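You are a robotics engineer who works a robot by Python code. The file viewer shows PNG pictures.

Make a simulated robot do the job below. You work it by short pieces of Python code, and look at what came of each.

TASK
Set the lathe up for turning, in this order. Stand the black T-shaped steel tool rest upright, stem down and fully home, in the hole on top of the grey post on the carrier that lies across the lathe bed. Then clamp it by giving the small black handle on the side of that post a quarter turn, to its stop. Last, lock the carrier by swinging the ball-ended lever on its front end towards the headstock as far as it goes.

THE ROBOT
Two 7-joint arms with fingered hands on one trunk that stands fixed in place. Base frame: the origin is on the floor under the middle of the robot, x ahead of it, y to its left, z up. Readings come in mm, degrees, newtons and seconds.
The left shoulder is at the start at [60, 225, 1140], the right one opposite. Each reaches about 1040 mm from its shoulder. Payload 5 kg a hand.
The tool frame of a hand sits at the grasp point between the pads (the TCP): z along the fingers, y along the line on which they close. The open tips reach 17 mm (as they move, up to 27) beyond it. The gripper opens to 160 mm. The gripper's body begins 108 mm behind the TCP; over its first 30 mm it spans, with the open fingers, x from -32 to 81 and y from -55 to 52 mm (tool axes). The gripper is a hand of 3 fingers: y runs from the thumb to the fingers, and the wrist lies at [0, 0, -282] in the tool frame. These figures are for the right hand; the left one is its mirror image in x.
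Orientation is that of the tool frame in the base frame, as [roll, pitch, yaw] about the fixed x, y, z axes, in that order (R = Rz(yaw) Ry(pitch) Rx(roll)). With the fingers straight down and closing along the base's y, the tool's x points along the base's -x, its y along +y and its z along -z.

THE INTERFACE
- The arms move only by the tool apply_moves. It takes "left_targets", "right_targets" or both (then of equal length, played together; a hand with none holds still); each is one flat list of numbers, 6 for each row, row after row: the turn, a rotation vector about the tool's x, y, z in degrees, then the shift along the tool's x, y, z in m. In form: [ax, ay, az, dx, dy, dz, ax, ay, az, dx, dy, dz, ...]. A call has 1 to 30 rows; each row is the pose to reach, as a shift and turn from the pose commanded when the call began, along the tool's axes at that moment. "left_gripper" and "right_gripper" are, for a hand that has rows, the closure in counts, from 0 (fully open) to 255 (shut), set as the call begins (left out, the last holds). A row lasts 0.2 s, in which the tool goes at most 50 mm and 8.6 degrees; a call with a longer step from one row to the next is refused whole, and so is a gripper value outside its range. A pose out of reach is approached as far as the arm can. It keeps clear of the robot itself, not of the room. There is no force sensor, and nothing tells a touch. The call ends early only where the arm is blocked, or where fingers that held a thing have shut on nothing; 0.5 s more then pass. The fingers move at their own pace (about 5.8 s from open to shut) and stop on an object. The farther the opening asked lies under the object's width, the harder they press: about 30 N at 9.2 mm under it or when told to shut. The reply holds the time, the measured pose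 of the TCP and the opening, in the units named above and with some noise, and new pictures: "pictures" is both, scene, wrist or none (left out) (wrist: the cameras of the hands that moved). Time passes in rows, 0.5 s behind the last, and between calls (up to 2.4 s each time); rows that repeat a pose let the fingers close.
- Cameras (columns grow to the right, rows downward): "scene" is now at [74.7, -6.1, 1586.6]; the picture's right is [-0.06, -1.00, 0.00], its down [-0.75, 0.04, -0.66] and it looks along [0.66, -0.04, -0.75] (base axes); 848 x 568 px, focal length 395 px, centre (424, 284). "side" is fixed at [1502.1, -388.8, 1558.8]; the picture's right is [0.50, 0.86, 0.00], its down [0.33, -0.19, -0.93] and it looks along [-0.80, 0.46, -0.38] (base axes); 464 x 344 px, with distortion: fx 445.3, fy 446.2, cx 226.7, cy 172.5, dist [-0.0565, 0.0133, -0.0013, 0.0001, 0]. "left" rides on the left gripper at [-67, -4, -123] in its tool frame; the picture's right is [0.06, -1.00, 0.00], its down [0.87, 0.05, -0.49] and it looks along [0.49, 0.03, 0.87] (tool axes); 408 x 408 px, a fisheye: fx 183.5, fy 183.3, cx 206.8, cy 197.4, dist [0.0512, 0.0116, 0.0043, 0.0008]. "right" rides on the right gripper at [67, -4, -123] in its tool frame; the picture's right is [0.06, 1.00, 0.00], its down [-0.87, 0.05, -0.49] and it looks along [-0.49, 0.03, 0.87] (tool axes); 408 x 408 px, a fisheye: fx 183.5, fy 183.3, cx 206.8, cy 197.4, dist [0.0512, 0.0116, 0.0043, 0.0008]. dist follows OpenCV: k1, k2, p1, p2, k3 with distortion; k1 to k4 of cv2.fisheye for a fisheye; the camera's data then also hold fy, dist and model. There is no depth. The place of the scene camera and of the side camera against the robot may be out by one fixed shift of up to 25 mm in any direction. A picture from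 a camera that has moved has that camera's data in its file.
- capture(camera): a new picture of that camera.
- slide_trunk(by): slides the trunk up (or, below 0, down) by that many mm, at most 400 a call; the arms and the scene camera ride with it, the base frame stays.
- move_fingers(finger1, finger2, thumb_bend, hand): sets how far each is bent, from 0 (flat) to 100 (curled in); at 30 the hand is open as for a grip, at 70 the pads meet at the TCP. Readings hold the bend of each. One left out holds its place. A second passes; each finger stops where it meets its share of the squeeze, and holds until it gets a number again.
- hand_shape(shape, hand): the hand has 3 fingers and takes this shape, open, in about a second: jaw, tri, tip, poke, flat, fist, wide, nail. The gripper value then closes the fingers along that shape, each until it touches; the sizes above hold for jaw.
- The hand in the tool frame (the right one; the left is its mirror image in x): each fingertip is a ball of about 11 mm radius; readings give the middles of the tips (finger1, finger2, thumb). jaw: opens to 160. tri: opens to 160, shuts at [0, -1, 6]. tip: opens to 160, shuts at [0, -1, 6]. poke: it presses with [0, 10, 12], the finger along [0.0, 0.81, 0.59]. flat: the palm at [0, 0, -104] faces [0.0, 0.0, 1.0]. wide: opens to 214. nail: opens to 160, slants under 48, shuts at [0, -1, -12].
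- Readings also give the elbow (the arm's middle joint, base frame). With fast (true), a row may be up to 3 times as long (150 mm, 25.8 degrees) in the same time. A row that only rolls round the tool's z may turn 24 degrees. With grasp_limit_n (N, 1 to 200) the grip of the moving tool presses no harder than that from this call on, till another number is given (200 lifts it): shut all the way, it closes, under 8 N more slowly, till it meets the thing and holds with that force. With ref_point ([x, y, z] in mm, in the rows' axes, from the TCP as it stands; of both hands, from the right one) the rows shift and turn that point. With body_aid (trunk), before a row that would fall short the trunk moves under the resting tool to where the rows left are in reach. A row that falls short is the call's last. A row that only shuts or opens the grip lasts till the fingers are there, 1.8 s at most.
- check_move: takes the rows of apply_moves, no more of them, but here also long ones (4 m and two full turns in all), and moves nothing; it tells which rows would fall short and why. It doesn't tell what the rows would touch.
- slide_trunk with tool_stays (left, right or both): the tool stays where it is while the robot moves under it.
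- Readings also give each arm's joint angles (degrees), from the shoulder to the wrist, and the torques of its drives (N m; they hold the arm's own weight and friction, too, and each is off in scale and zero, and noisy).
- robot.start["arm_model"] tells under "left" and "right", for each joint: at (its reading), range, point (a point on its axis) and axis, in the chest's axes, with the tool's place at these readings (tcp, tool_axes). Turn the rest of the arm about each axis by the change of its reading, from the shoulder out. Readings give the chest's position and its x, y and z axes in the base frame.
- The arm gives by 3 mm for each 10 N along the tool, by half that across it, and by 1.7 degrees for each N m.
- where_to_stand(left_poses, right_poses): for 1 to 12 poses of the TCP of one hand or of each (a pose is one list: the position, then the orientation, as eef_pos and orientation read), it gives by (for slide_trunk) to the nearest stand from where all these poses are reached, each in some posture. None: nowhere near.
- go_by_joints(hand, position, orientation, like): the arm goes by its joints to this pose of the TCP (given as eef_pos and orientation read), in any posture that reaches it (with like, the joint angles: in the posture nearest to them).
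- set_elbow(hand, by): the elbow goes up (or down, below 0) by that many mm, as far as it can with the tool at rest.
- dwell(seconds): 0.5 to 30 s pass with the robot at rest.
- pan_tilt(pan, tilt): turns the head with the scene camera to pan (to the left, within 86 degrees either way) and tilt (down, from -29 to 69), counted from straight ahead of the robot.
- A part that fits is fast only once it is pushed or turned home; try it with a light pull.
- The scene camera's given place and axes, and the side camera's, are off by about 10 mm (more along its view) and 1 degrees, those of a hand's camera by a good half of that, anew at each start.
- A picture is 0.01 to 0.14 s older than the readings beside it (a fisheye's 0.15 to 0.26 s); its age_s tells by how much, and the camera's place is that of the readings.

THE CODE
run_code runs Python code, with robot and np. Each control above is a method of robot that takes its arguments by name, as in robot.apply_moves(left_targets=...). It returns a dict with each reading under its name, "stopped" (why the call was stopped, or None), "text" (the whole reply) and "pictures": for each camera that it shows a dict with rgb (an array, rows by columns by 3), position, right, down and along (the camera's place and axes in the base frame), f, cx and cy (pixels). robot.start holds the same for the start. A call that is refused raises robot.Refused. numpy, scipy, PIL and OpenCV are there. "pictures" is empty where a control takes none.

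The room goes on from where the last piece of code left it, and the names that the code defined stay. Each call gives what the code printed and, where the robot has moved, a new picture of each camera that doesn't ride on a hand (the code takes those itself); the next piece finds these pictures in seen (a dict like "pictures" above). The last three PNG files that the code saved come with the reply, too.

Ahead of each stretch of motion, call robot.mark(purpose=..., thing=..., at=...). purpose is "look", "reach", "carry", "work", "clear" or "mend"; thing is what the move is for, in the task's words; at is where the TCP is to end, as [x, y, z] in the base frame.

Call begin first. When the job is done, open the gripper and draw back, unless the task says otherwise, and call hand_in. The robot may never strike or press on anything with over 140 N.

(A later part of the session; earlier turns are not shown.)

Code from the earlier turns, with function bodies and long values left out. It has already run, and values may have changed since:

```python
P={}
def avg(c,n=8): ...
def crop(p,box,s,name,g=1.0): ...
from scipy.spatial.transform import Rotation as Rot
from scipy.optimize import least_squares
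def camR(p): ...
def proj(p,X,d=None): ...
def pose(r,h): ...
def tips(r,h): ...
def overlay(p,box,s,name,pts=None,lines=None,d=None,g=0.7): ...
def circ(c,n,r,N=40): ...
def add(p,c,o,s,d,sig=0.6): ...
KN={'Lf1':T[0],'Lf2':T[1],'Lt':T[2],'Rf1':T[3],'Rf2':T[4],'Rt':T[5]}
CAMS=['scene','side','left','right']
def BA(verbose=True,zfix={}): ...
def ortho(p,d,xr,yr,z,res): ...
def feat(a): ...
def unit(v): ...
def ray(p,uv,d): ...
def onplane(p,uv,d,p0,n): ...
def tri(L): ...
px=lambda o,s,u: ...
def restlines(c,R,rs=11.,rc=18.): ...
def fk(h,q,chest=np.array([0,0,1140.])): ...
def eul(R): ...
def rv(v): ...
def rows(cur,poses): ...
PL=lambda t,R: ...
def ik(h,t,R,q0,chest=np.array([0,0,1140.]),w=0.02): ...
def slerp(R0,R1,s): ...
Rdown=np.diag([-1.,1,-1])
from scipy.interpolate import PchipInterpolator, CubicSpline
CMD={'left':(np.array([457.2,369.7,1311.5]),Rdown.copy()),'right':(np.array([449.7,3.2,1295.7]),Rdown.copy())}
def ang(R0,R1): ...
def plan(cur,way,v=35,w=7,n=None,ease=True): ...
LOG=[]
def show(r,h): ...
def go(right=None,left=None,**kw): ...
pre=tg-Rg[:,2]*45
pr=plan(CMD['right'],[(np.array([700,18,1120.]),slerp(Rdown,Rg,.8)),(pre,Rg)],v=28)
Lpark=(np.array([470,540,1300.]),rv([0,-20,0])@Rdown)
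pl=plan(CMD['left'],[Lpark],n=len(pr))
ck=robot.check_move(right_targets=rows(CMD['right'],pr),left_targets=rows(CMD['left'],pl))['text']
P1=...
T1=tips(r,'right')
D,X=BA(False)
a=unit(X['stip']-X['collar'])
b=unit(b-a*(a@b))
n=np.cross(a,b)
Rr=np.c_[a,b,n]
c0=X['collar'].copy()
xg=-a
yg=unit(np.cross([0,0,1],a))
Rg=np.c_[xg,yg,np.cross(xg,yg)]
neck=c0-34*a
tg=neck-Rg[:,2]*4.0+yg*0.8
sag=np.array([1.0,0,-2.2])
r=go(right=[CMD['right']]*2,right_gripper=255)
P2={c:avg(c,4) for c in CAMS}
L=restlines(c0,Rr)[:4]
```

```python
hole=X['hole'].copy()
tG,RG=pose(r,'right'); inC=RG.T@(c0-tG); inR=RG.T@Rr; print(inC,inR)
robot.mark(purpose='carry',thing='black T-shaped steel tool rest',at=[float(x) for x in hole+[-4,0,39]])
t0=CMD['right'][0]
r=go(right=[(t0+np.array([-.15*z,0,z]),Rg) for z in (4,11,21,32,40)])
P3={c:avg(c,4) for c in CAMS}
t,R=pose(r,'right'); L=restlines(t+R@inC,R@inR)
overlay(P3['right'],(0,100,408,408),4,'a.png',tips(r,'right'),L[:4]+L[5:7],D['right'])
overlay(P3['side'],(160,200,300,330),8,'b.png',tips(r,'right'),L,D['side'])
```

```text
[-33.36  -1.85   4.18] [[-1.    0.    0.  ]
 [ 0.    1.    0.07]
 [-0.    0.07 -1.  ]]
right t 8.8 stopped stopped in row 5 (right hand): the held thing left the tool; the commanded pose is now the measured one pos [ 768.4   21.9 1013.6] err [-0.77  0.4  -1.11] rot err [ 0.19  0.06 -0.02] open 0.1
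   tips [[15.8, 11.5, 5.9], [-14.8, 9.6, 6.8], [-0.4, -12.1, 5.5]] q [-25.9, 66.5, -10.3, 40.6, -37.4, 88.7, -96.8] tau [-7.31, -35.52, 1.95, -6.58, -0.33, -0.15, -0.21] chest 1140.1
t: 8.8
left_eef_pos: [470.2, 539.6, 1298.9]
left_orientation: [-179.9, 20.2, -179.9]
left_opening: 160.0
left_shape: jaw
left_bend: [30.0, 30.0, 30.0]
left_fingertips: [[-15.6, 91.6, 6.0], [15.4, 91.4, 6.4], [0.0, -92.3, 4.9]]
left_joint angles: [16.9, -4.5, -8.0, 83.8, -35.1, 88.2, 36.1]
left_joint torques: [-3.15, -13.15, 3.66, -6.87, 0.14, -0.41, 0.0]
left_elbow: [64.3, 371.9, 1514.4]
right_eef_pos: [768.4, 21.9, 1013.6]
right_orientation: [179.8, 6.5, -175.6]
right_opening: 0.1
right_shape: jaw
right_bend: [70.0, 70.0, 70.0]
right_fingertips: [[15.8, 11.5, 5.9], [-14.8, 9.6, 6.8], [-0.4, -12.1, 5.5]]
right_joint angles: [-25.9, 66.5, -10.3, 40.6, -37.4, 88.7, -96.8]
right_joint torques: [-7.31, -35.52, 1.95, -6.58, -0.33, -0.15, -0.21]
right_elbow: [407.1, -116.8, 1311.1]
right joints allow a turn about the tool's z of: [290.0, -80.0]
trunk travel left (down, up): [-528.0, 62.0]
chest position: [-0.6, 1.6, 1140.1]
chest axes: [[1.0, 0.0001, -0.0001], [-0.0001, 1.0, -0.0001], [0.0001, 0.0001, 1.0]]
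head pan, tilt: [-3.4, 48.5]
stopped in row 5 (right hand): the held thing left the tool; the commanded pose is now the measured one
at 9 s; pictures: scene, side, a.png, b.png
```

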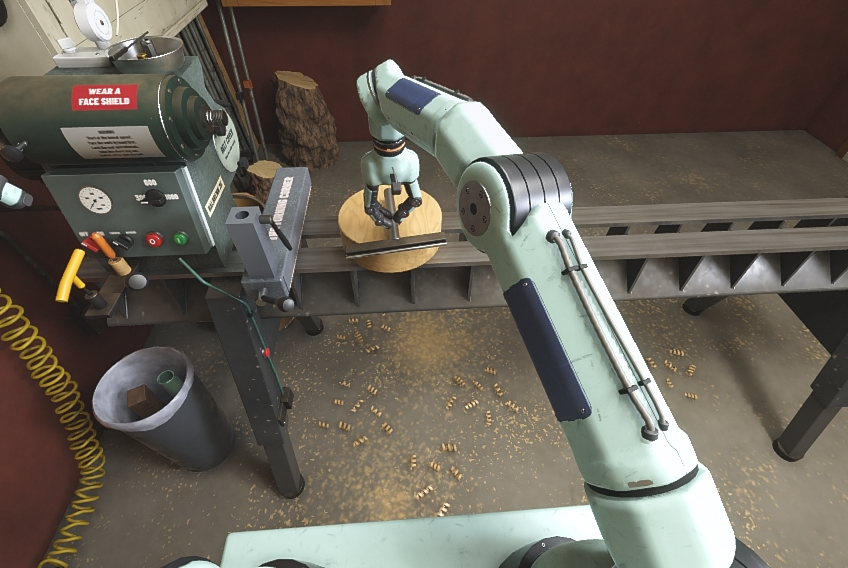

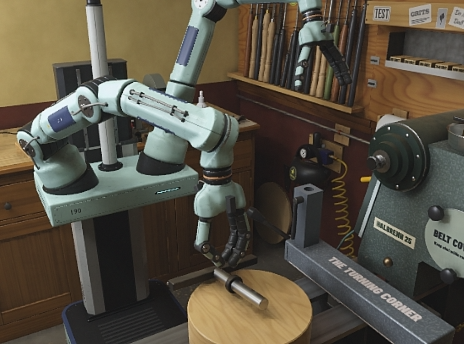

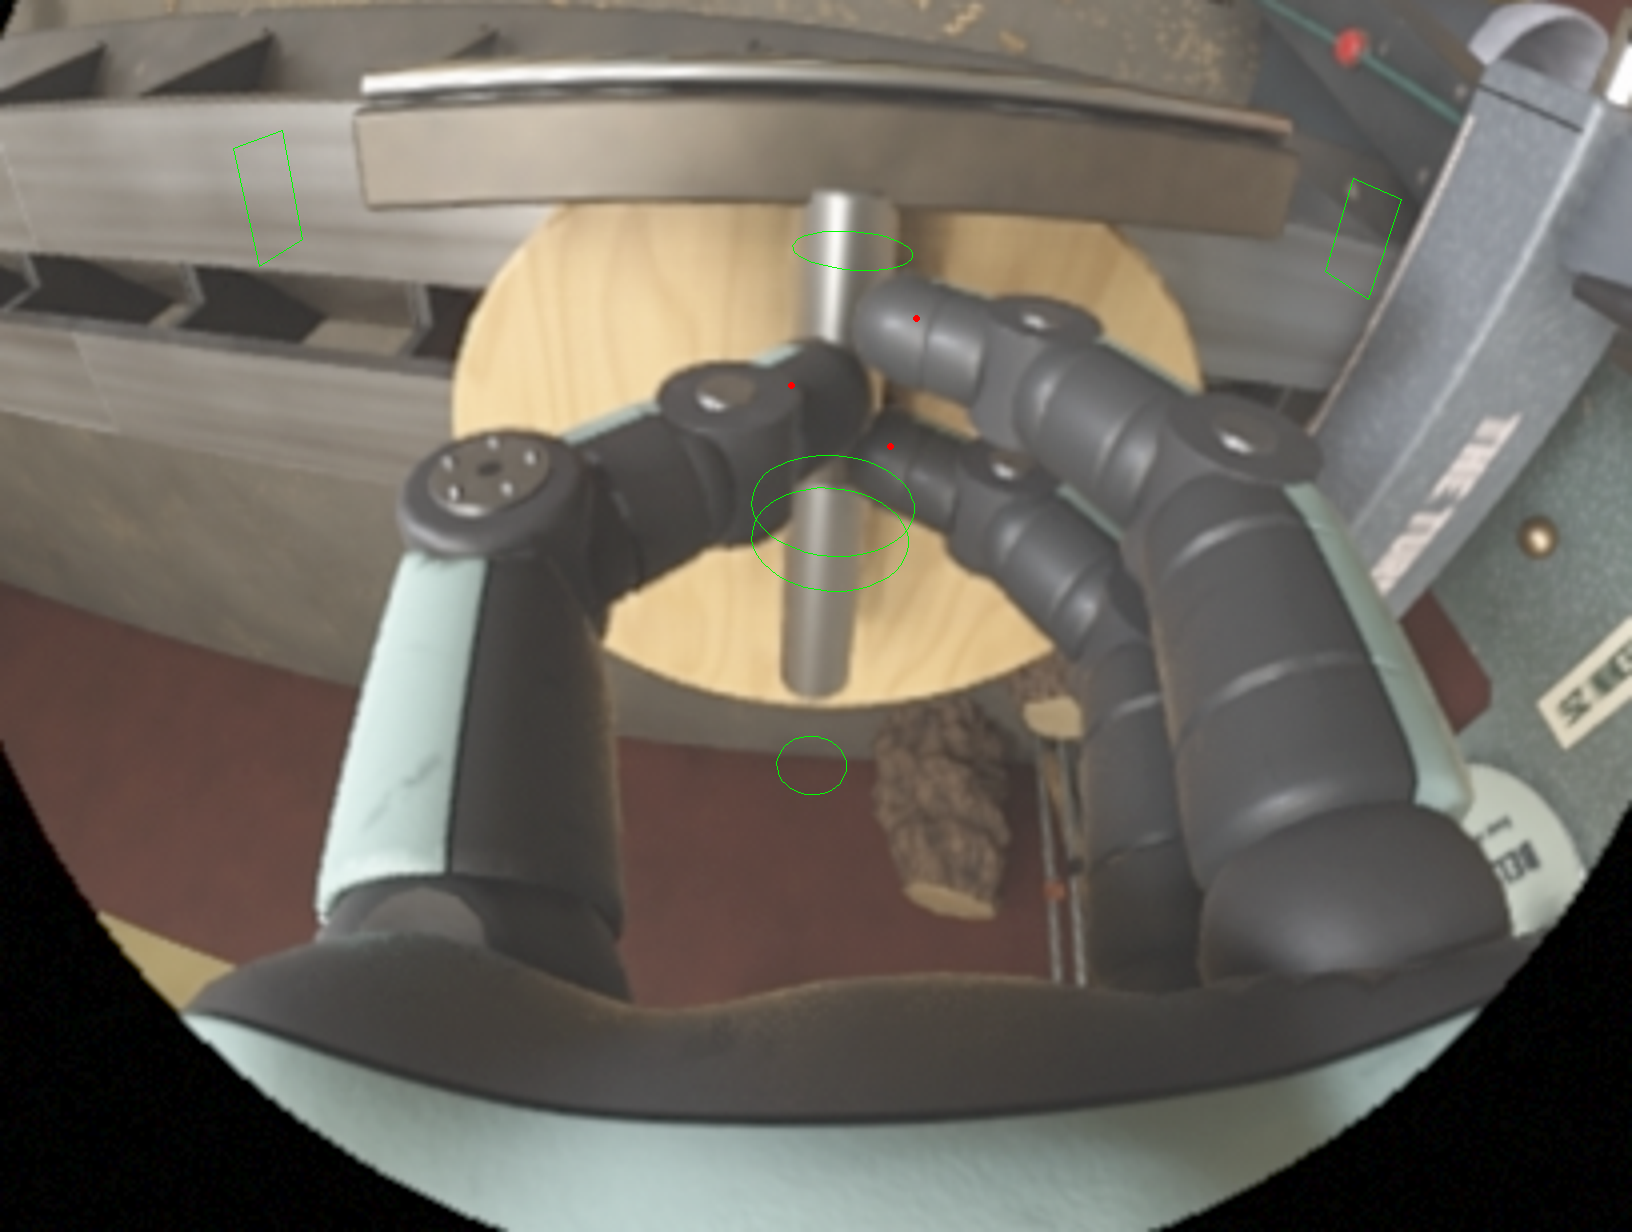

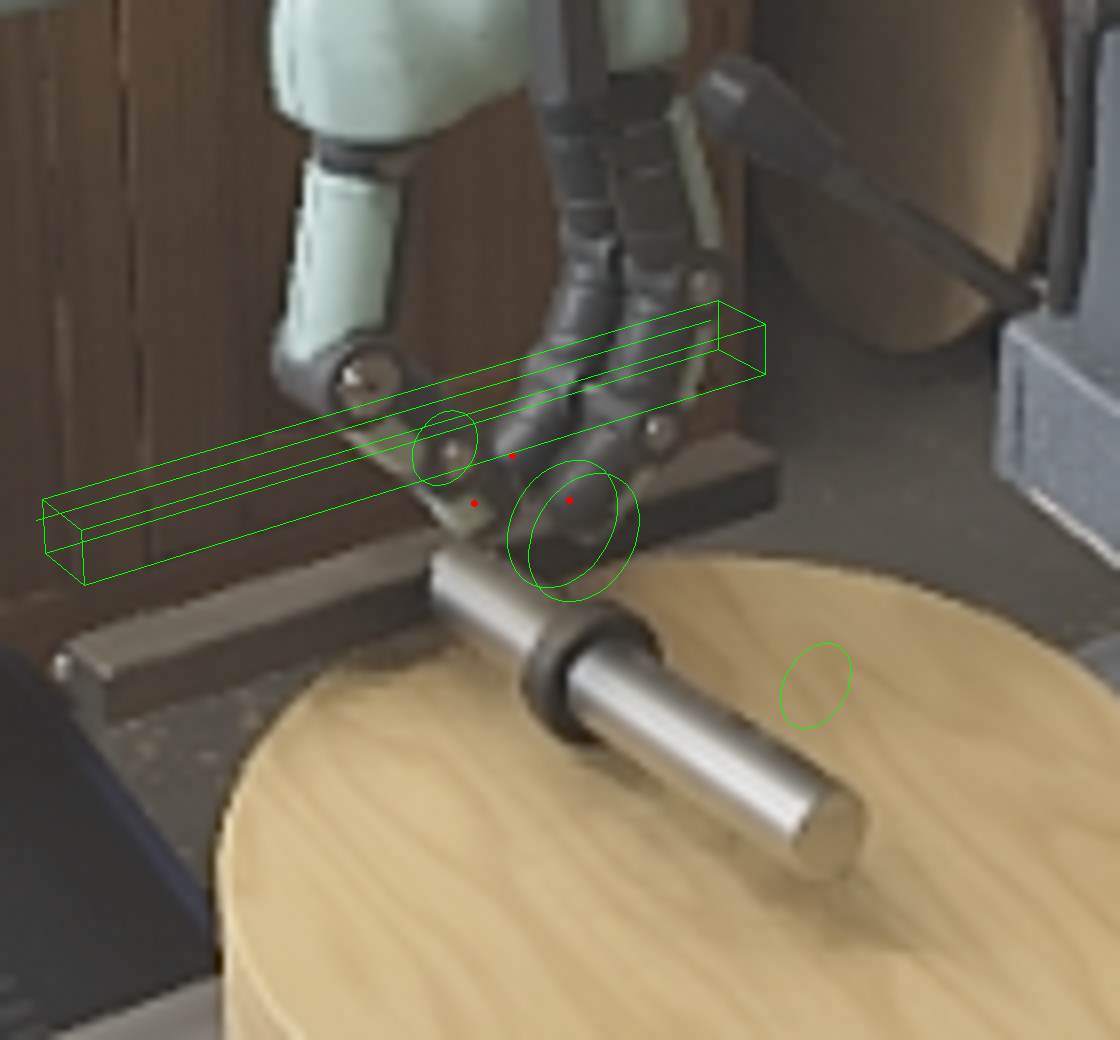

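```python
rc=robot.capture(camera='right'); print(rc.keys())
print(np.array([robot.capture(camera='right')['pictures']['right']['position'] for i in range(5)]))
MOD=dict(stip=[102.8,0,0],collar=[0,0,0],bpS=[-63.2,113.2,6.5],bmS=[-63.2,-113.2,6.5],bpT=[-86,113.2,6.5],bmT=[-86,-113.2,6.5],rodm=[-91.5,-114,-2],rodp=[-91.5,114,-2])
def fitrest(obs,c,R):
    def f(x):
        RR=rv(x[:3])@R
        return np.concatenate([(proj(p,c+x[3:]+np.array([MOD[k] for k in d])@RR.T,D[cam])-(np.array(o)+np.array(list(d.values()))/s)).ravel() for p,cam,o,s,d in obs])
    s=least_squares(f,np.zeros(6)); print('fit',s.x,'res',s.fun); return c+s.x[3:],rv(s.x[:3])@R
c2,R2=fitrest([(P2['right'],'right',(0,100),4,dict(rodm=(266,105),rodp=(1388,155),bmS=(275,255),bmT=(253,145),bpS=(1378,290),bpT=(1402,188),stip=(820,768),collar=(840,524))),
 (P2['side'],'side',(160,200),8,dict(stip=(831,835),rodm=(62,666),bmS=(107,677),bpS=(780,462)))],c0,Rr)
print('in hand at grasp',RG.T@(c2-34*R2[:,0]-tG))
c3,R3=fitrest([(P3['right'],'right',(0,100),4,dict(rodm=(362,85),rodp=(1291,127),bmS=(365,210),bmT=(353,113),bpS=(1284,238),bpT=(1300,153),stip=(815,675))),
 (P3['side'],'side',(160,200),8,dict(stip=(828,835),rodm=(62,666),bmS=(106,677),bpS=(780,462)))],c0,Rr)
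print(c3,R3)
for y in (-30,0,20,40,60): print(y,[c3+R3@[x,y,-9] for x in (-63,-75,-86)])
print(LOG[2]['text'])
crop(P2['side'],(195,255,250,300),24,'a.png',0.55)
crop(P2['right'],(140,150,290,260),9,'b.png',0.55)
crop(P1['scene'],(355,190,430,235),18,'c.png',0.55)
```

```text
dict_keys(['stopped', 'text', 'taken', 'pictures'])
[[ 687.6   11.4 1128.2]
 [ 687.6   11.4 1128.2]
 [ 687.6   11.4 1128.2]
 [ 687.6   11.4 1128.2]
 [ 687.6   11.4 1128.2]]
fit [ 0.38 -0.55  0.46 -1.58  0.62  1.04] res [ 0.67  0.09 -0.27  0.38 -0.1   1.03 -0.68 -0.66 -1.17  0.09  0.55  0.71  0.18 -0.07  0.43 -1.61  0.28 -1.18 -0.51  0.04  0.09  0.13 -0.79 -1.29]
in hand at grasp [ 2.04 -1.38  3.35]
fit [ 0.44  0.46  0.47 -3.35 -0.33  2.6 ] res [ 0.99  0.24 -0.74  0.05  1.06 -0.    0.24  0.49 -1.53  0.33  0.02  0.48  0.09 -1.11 -0.19 -1.36 -1.33 -1.35 -0.58 -1.06 -1.55 -2.59]
[807.01  23.02 975.01] [[ 0.99 -0.08 -0.11]
 [ 0.08  1.    0.05]
 [ 0.11 -0.06  0.99]]
-30 [array([747.94, -12.59, 961.11]), array([736.06, -13.6 , 959.83]), array([725.16, -14.52, 958.66])]
0 [array([745.59,  17.27, 959.36]), array([733.71,  16.26, 958.08]), array([722.81,  15.33, 956.9 ])]
20 [array([744.03,  37.17, 958.19]), array([732.14,  36.16, 956.91]), array([721.24,  35.24, 955.73])]
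40 [array([742.46,  57.08, 957.02]), array([730.57,  56.07, 955.74]), array([719.68,  55.14, 954.56])]
60 [array([740.9 ,  76.98, 955.85]), array([729.01,  75.97, 954.57]), array([718.11,  75.05, 953.39])]
t: 7.4
left_eef_pos: [469.5, 540.1, 1299.5]
left_orientation: [-179.9, 20.2, -179.9]
left_opening: 160.0
left_shape: jaw
left_bend: [30.0, 30.0, 30.0]
left_fingertips: [[-15.6, 91.6, 6.0], [15.4, 91.4, 6.4], [0.0, -92.3, 4.9]]
left_joint angles: [16.9, -4.5, -8.1, 83.6, -35.1, 88.2, 36.0]
left_joint torques: [-2.88, -13.7, 3.97, -6.22, 0.14, -0.48, -0.03]
left_elbow: [64.3, 371.9, 1514.4]
right_eef_pos: [776.7, 22.6, 972.8]
right_orientation: [179.7, 6.5, -175.6]
right_opening: 20.6
right_shape: jaw
right_bend: [66.0, 66.0, 65.0]
right_fingertips: [[16.0, 19.0, 6.0], [-14.8, 18.3, 5.9], [0.2, -22.4, 3.7]]
right_joint angles: [-24.5, 69.2, -9.7, 41.0, -36.2, 84.4, -95.1]
right_joint torques: [-7.19, -36.63, 3.57, -6.41, 0.15, -0.15, -0.2]
right_elbow: [416.1, -115.4, 1293.1]
right joints allow a turn about the tool's z of: [290.0, -80.0]
trunk travel left (down, up): [-528.0, 62.0]
chest position: [-0.6, 1.6, 1140.1]
chest axes: [[1.0, -0.0001, -0.0001], [0.0001, 1.0, 0.0], [0.0001, 0.0, 1.0]]
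head pan, tilt: [-3.4, 48.5]
at 9 s; pictures: a.png, b.png, c.png
```

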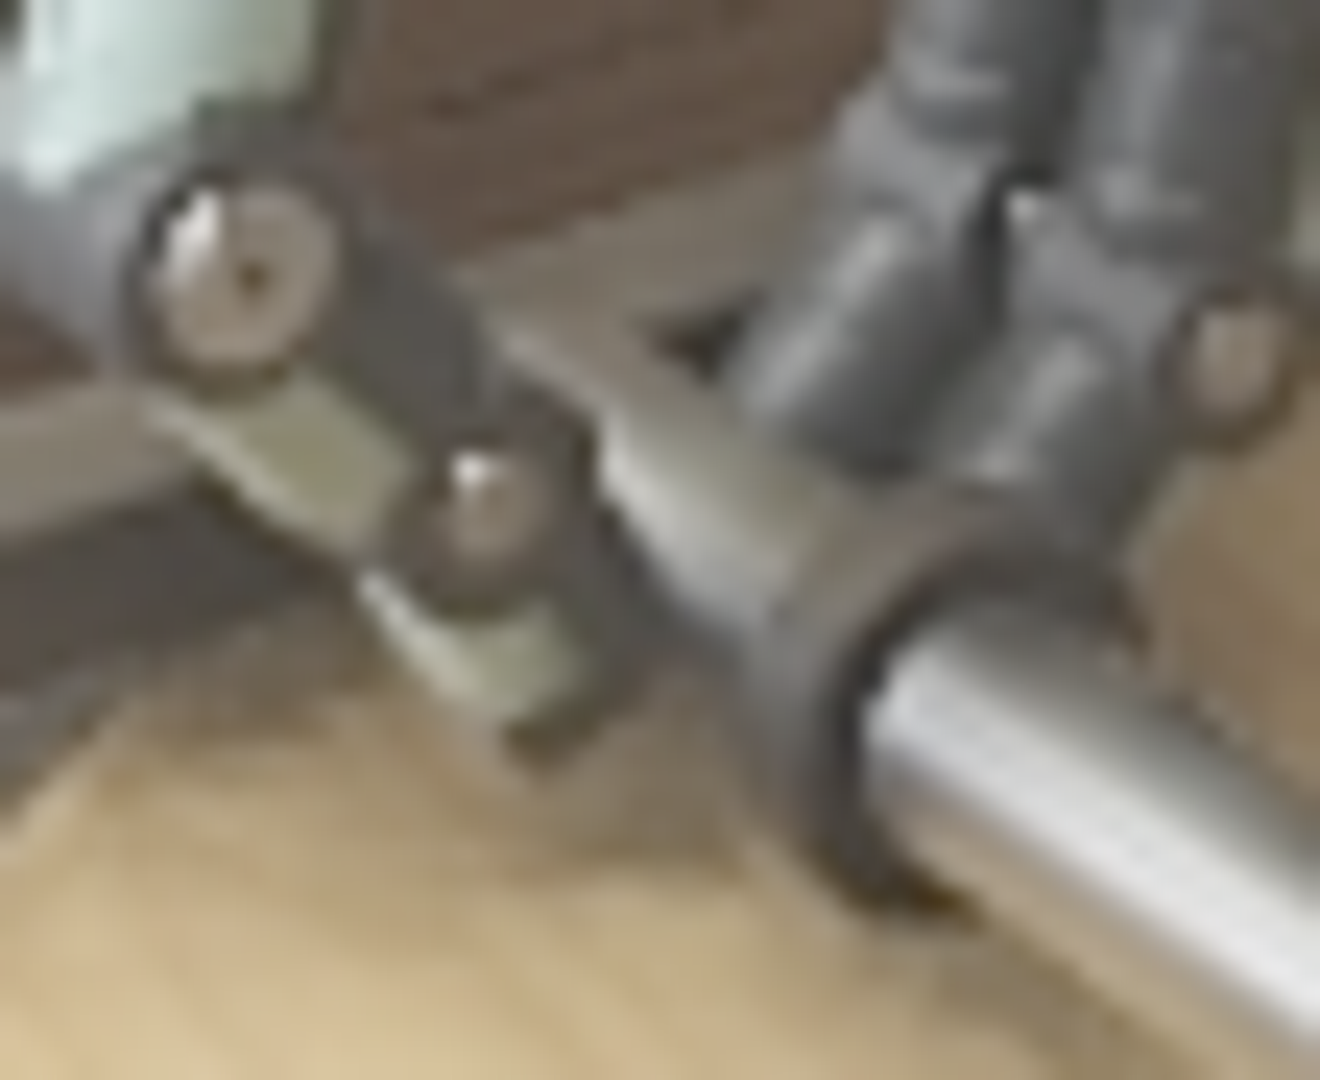

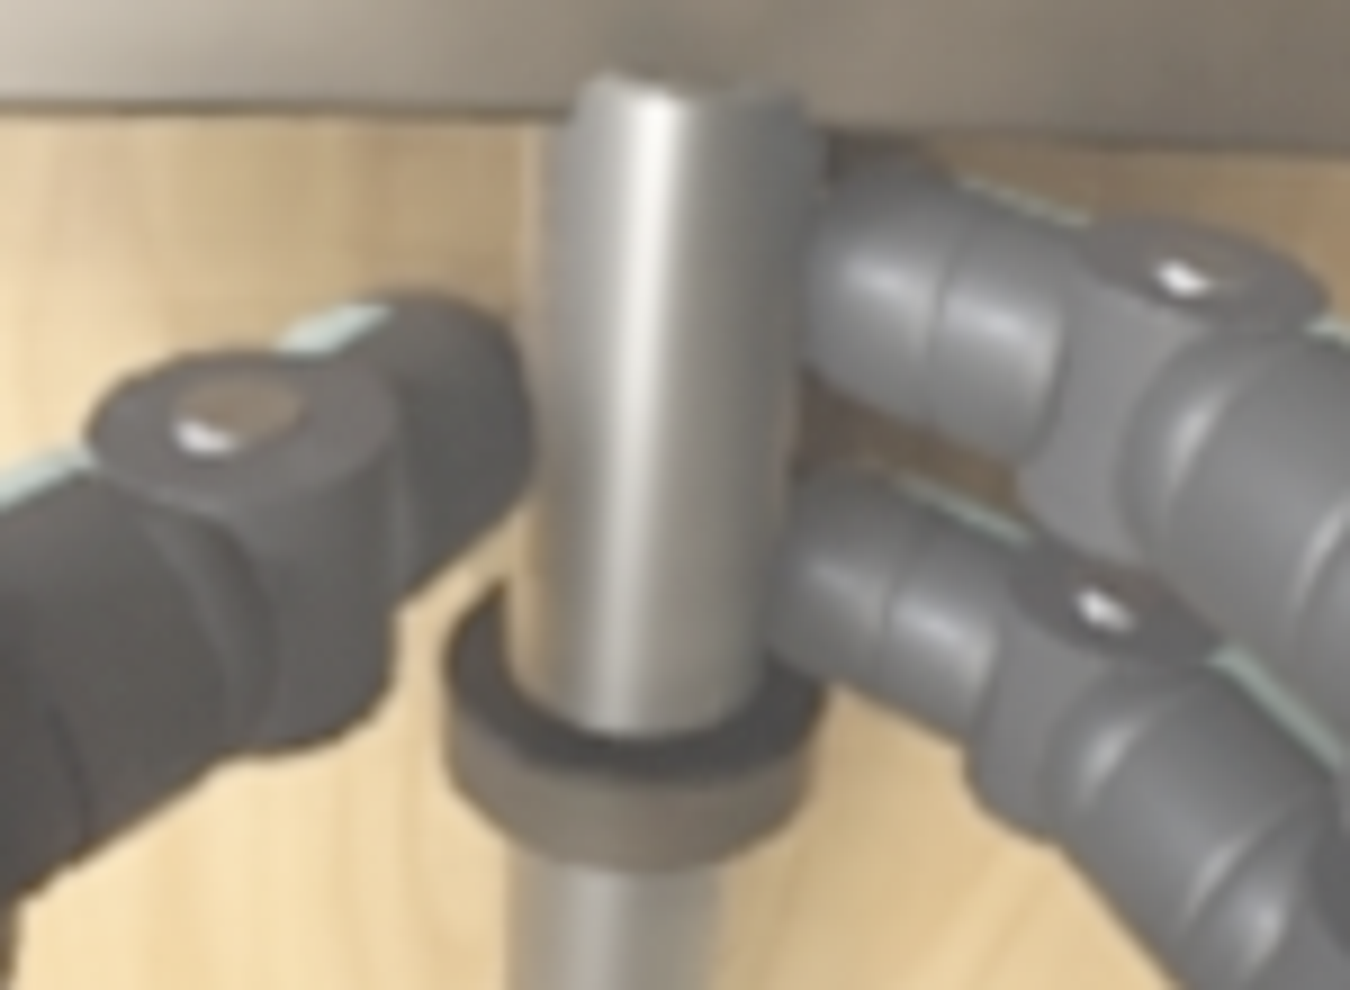

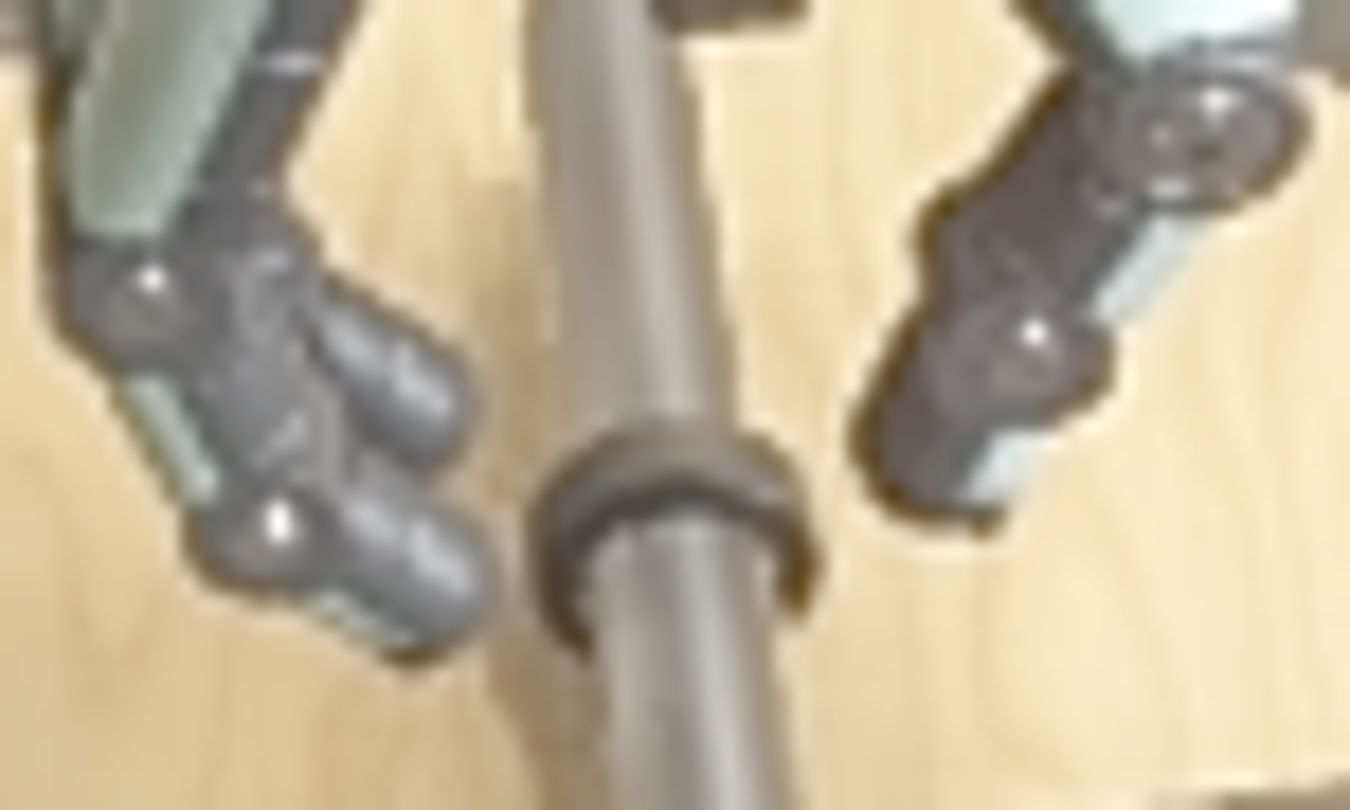

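```python
CMD['right']=pose(r,'right')
c3=c0+np.array([-2.3,0,0]); R3=rv([0,0,.4])@Rr; a=R3[:,0]
yg=unit(np.cross([0,0,1],a)); xg=-unit([a[0],a[1],np.tan(np.radians(2))]); Rg2=np.c_[xg,yg,np.cross(xg,yg)]
neck=c3-33*a; tg2=neck+yg*1.0; tg2[2]=968.5; cm=tg2-np.array([1.0,0.7,-1.6]); print(tg2)
t0=CMD['right'][0]
pth=[(t0+(cm-t0)*np.array([s1,s1,s]),slerp(CMD['right'][1],Rg2,s1)) for s,s1 in [(.05,.15),(.13,.35),(.22,.55),(.31,.75),(.41,.9),(.52,1),(.65,1),(.8,1),(.92,1),(1,1)]]
ck=robot.check_move(right_targets=rows(CMD['right'],pth))['text']; print(ck)
if ck.startswith('every'):
    robot.mark(purpose='mend',thing='black T-shaped steel tool rest',at=[float(x) for x in tg2])
    r=go(right=pth,right_gripper=203)
    P4={c:avg(c,4) for c in CAMS}
    L=restlines(c3,R3)[:4]
    overlay(P4['right'],(100,120,320,310),6,'a.png',tips(r,'right'),L,D['right'])
    crop(P4['side'],(195,255,250,300),20,'b.png',0.55)
```

```text
[775.31  21.58 968.5 ]
every row is in reach
right fingertips at the last pose, as now bent (base frame): [[759.0, 31.0, 964.0], [789.0, 33.0, 964.0], [775.0, 10.0, 965.0]]
right t 11.2 stopped None pos [773.4  20.3 969.6] err [-0.91 -0.58 -0.5 ] rot err [ 0.1   0.02 -0.04] open 32.0
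   tips [[14.4, 26.9, 5.6], [-15.2, 27.0, 6.3], [0.3, -28.9, 4.3]] q [-23.1, 76.8, -11.2, 25.1, -39.5, 100.4, -104.7] tau [-7.77, -38.6, 1.97, -6.48, -0.07, -0.13, -0.15] chest 1140.1
at 11 s; pictures: scene, side, a.png, b.png
```

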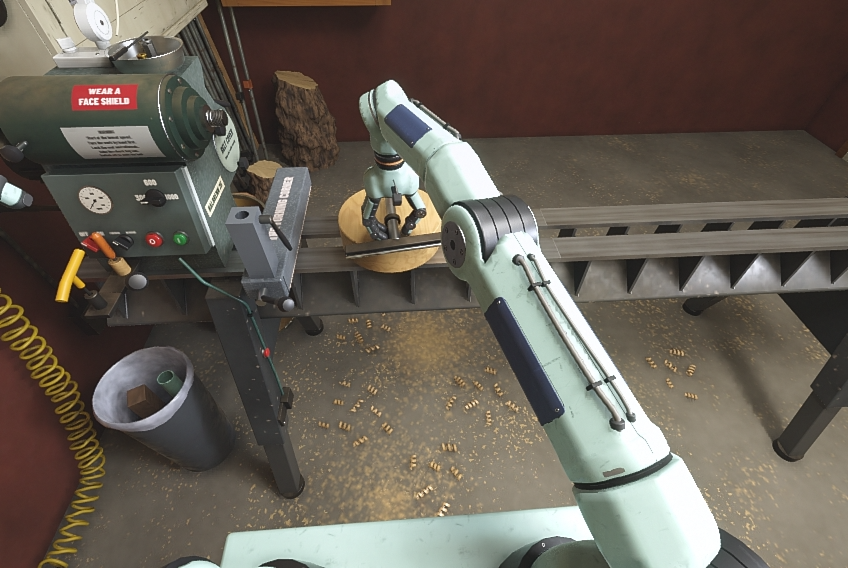

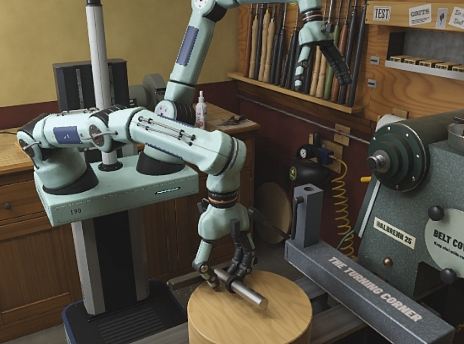

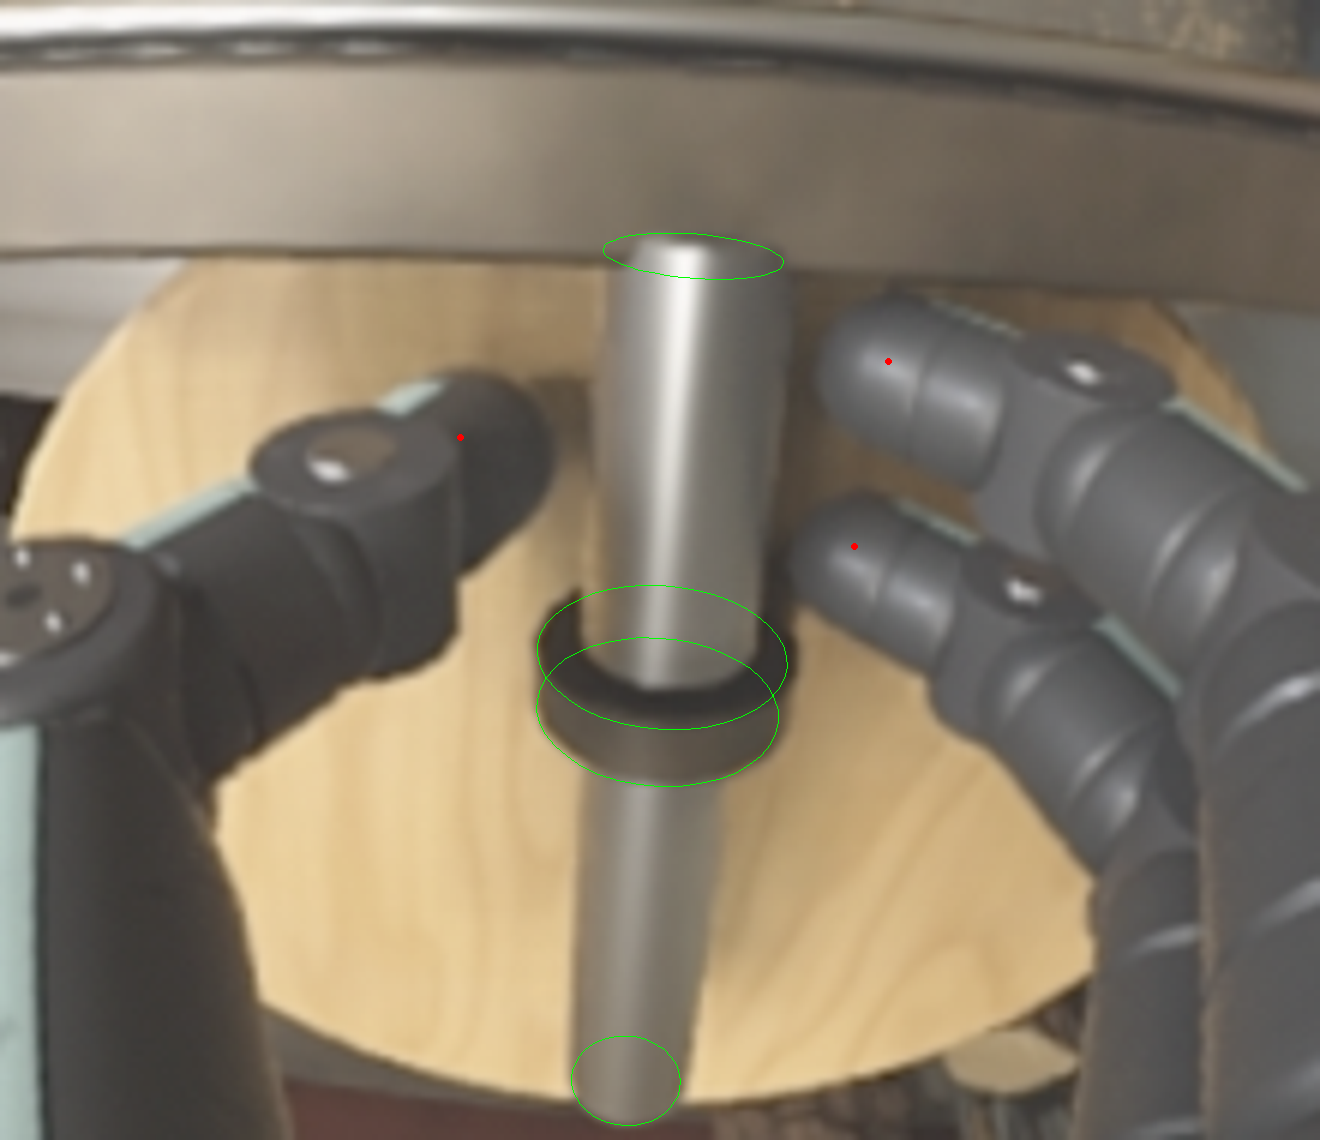

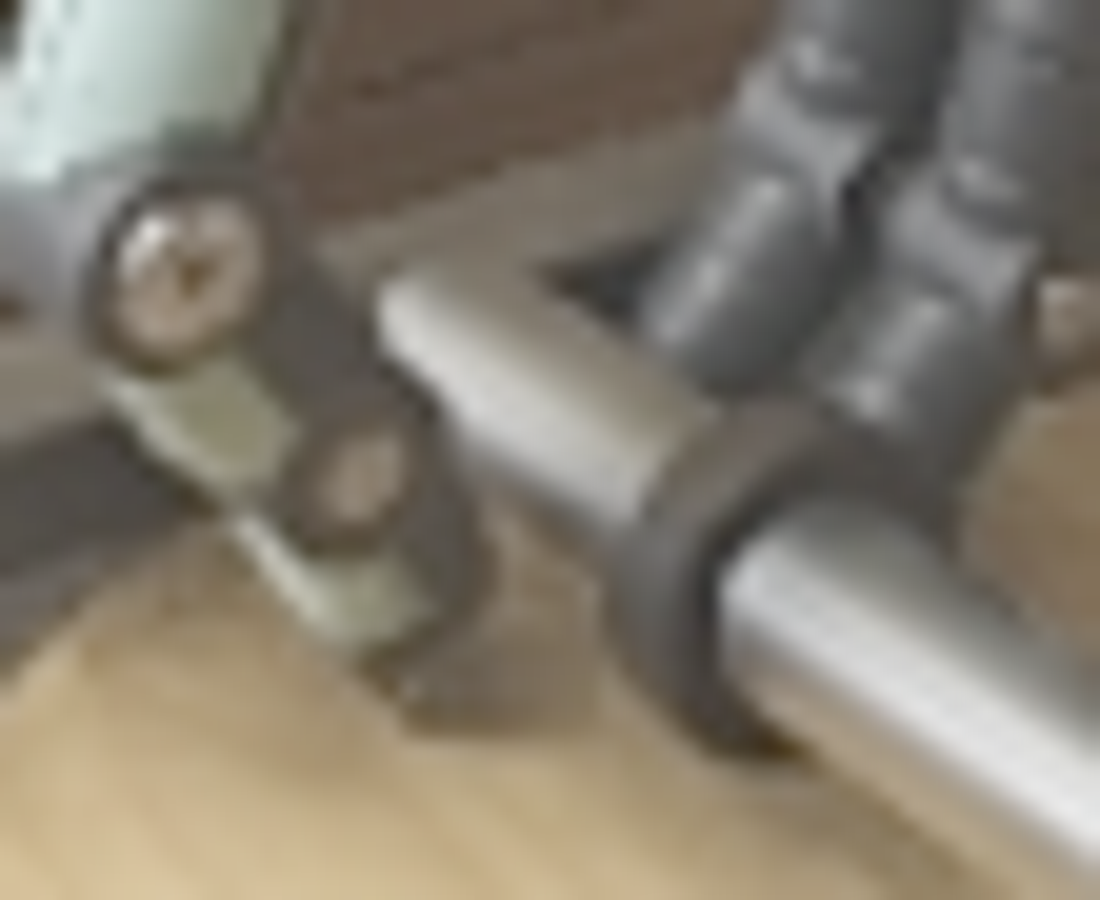

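```python
r=go(right=[(CMD['right'][0]+[1.2,0.8,-3],Rg2)])
P4={c:avg(c,4) for c in ['side']}
crop(P4['side'],(195,255,250,300),20,'b.png',0.55)
```

```text
right t 11.8 stopped None pos [775.5  23.4 968.9] err [-0.01  1.72  1.8 ] rot err [ 0.1   0.02 -0.04] open 31.9
   tips [[14.4, 26.9, 5.6], [-15.2, 27.0, 6.3], [0.3, -28.9, 4.3]] q [-23.0, 78.0, -11.4, 22.7, -39.8, 101.9, -105.6] tau [-7.08, -36.36, 1.57, -6.4, -0.1, 0.04, -0.17] chest 1140.2
at 12 s; pictures: scene, side, b.png
```

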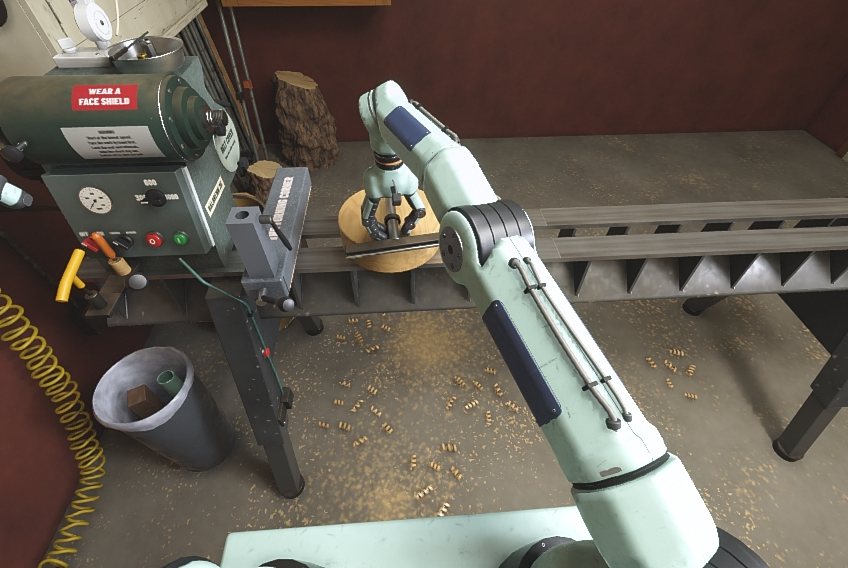

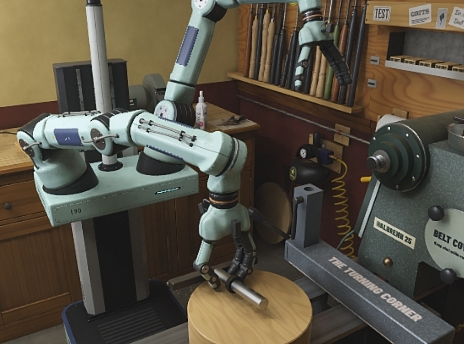

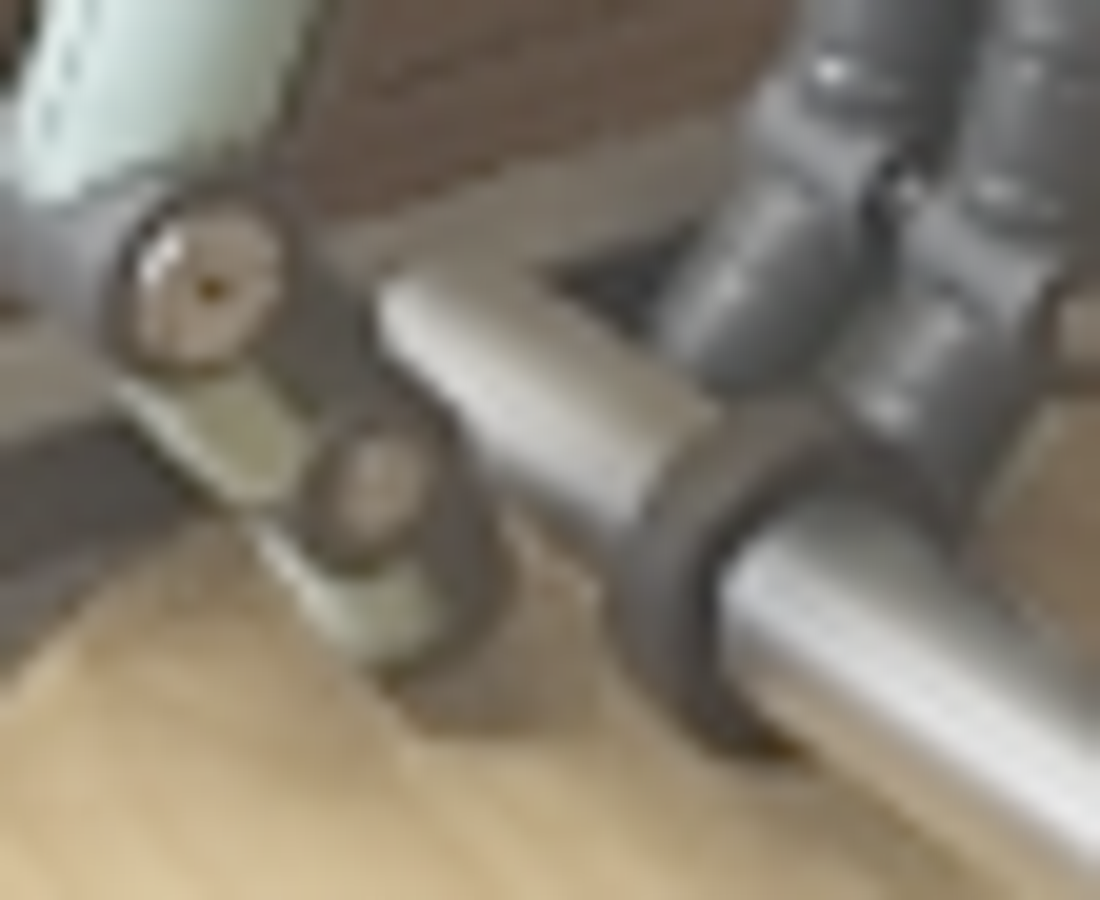

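```python
r=go(right=[CMD['right']]*5,right_gripper=255,grasp_limit_n=80)
print(r['right_bend'])
P5={c:avg(c,4) for c in CAMS}
L=restlines(c3,R3)[:4]
overlay(P5['right'],(100,120,320,310),6,'a.png',tips(r,'right'),L,D['right'])
crop(P5['side'],(195,255,250,300),20,'b.png',0.55)
```

```text
right t 13.7 stopped None pos [776.2  22.3 968.5] err [0.69 0.62 1.4 ] rot err [-0.2  -0.   -0.05] open 20.2
   tips [[14.7, 20.0, 4.9], [-15.1, 19.3, 5.5], [-0.2, -21.0, 4.0]] q [-23.0, 78.2, -11.5, 22.6, -39.9, 102.1, -105.7] tau [-8.5, -36.66, 2.01, -5.86, 0.34, 0.45, -0.21] chest 1140.1
[66.0, 66.0, 65.0]
at 14 s; pictures: scene, side, a.png, b.png
```

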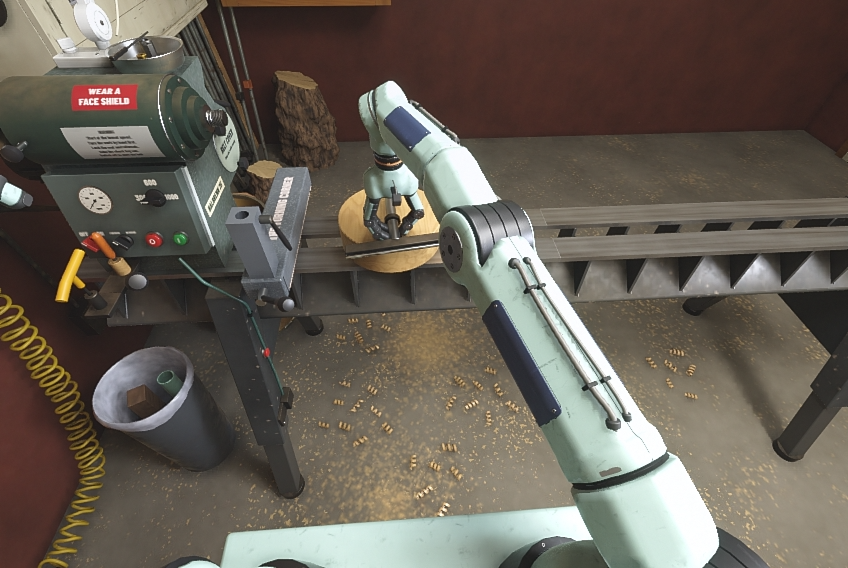

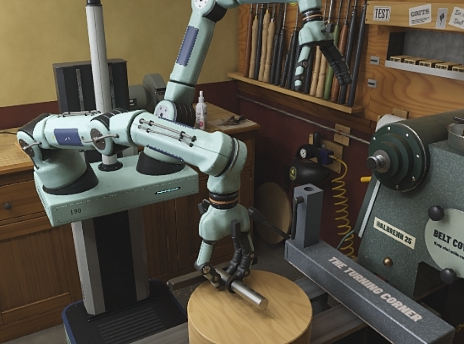

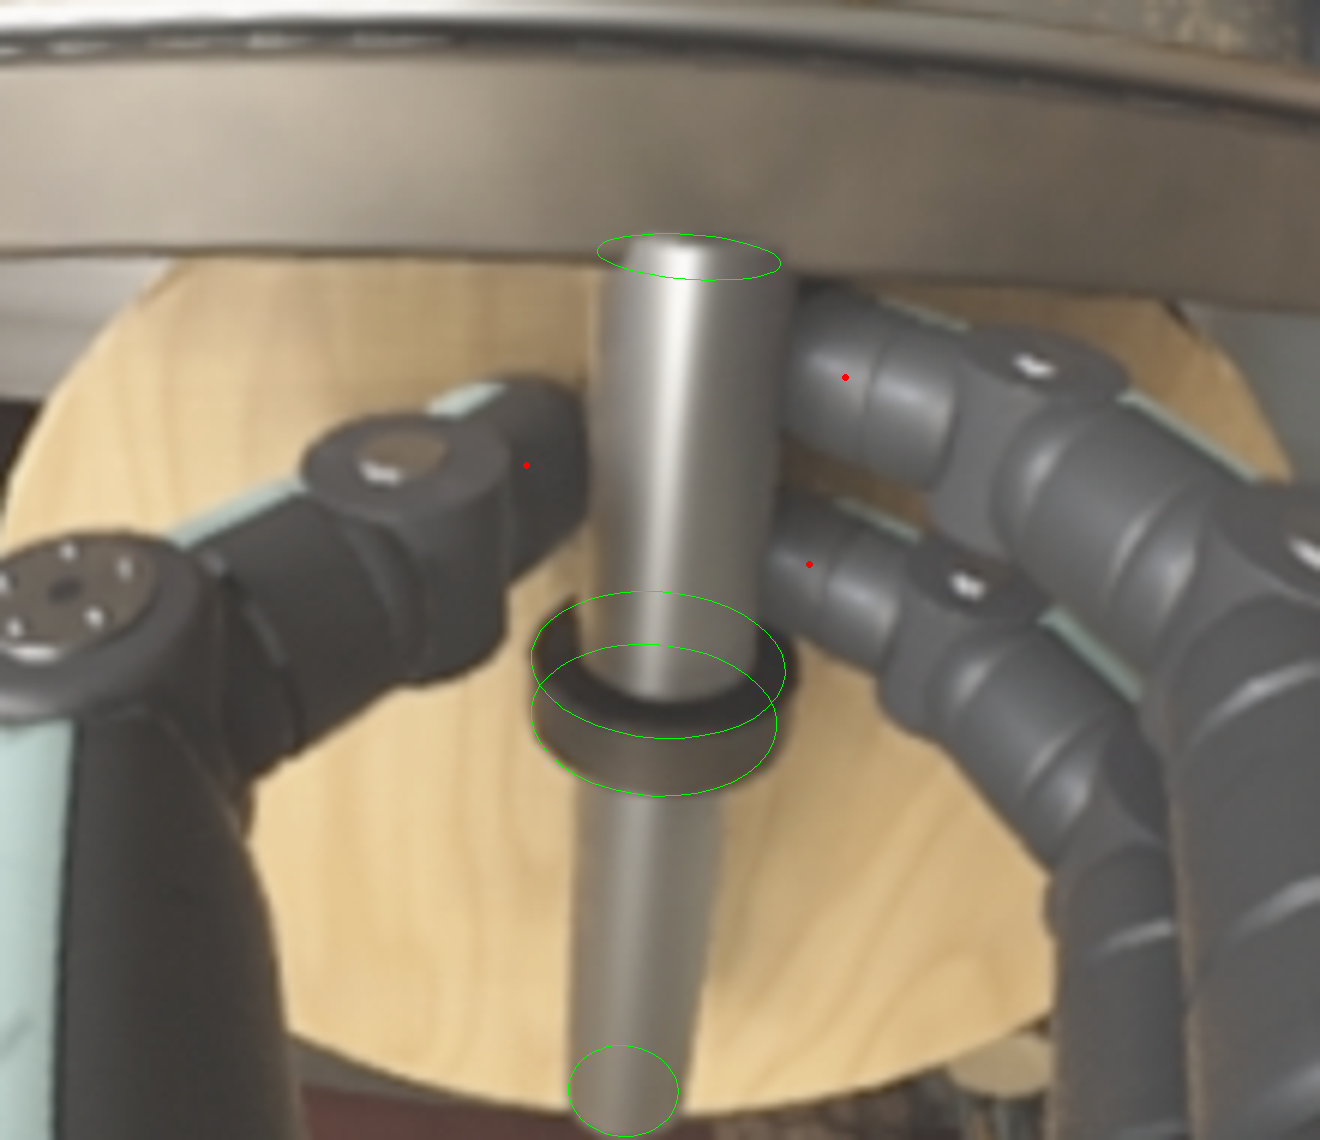

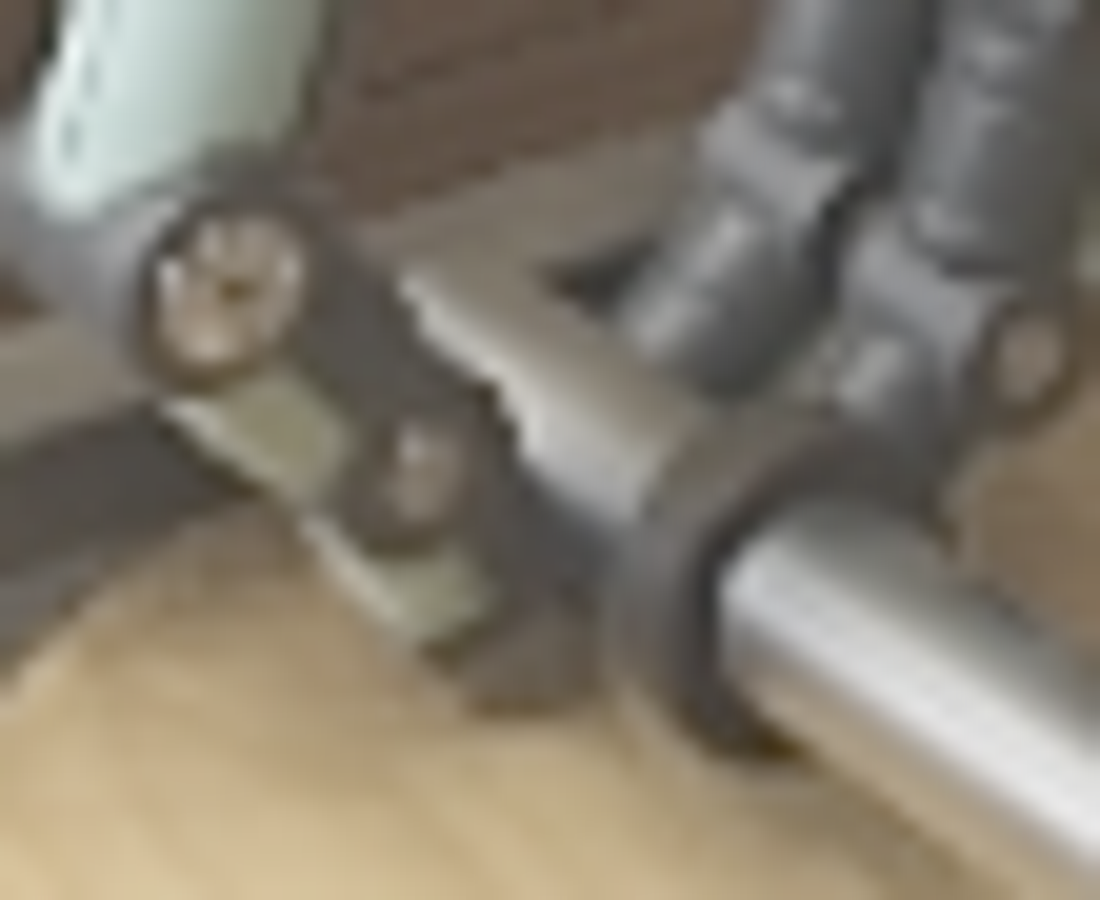

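```python
tG,RG=pose(r,'right'); inC=RG.T@(c3-tG); inR=RG.T@R3; print(inC,inR)
robot.mark(purpose='carry',thing='black T-shaped steel tool rest',at=[float(x) for x in hole+[0,0,39]])
t0=CMD['right'][0]
r=go(right=[(t0+np.array([0,0,z]),Rg2) for z in (2,4,6,8,11,14,16)])
P6={c:avg(c,4) for c in CAMS}
t,R=pose(r,'right'); L=restlines(t+R@inC,R@inR)
overlay(P6['right'],(100,120,320,310),6,'a.png',tips(r,'right'),L[:4],D['right'])
overlay(P6['side'],(160,200,300,330),8,'b.png',tips(r,'right'),L,D['side'])
```

```text
[-31.95  -1.63  -2.79] [[-1.   -0.    0.08]
 [ 0.    1.    0.06]
 [-0.08  0.06 -0.99]]
right t 16.3 stopped None pos [775.3  21.2 984.1] err [-0.21 -0.48  1.  ] rot err [-0.01  0.11  0.06] open 19.6
   tips [[15.5, 19.7, 6.0], [-15.1, 19.3, 5.5], [-0.2, -21.0, 4.0]] q [-23.3, 77.6, -12.0, 21.3, -40.5, 104.6, -107.1] tau [-10.05, -49.62, 1.69, -10.65, -0.25, -0.44, -0.18] chest 1140.1
at 16 s; pictures: scene, side, a.png, b.png
```

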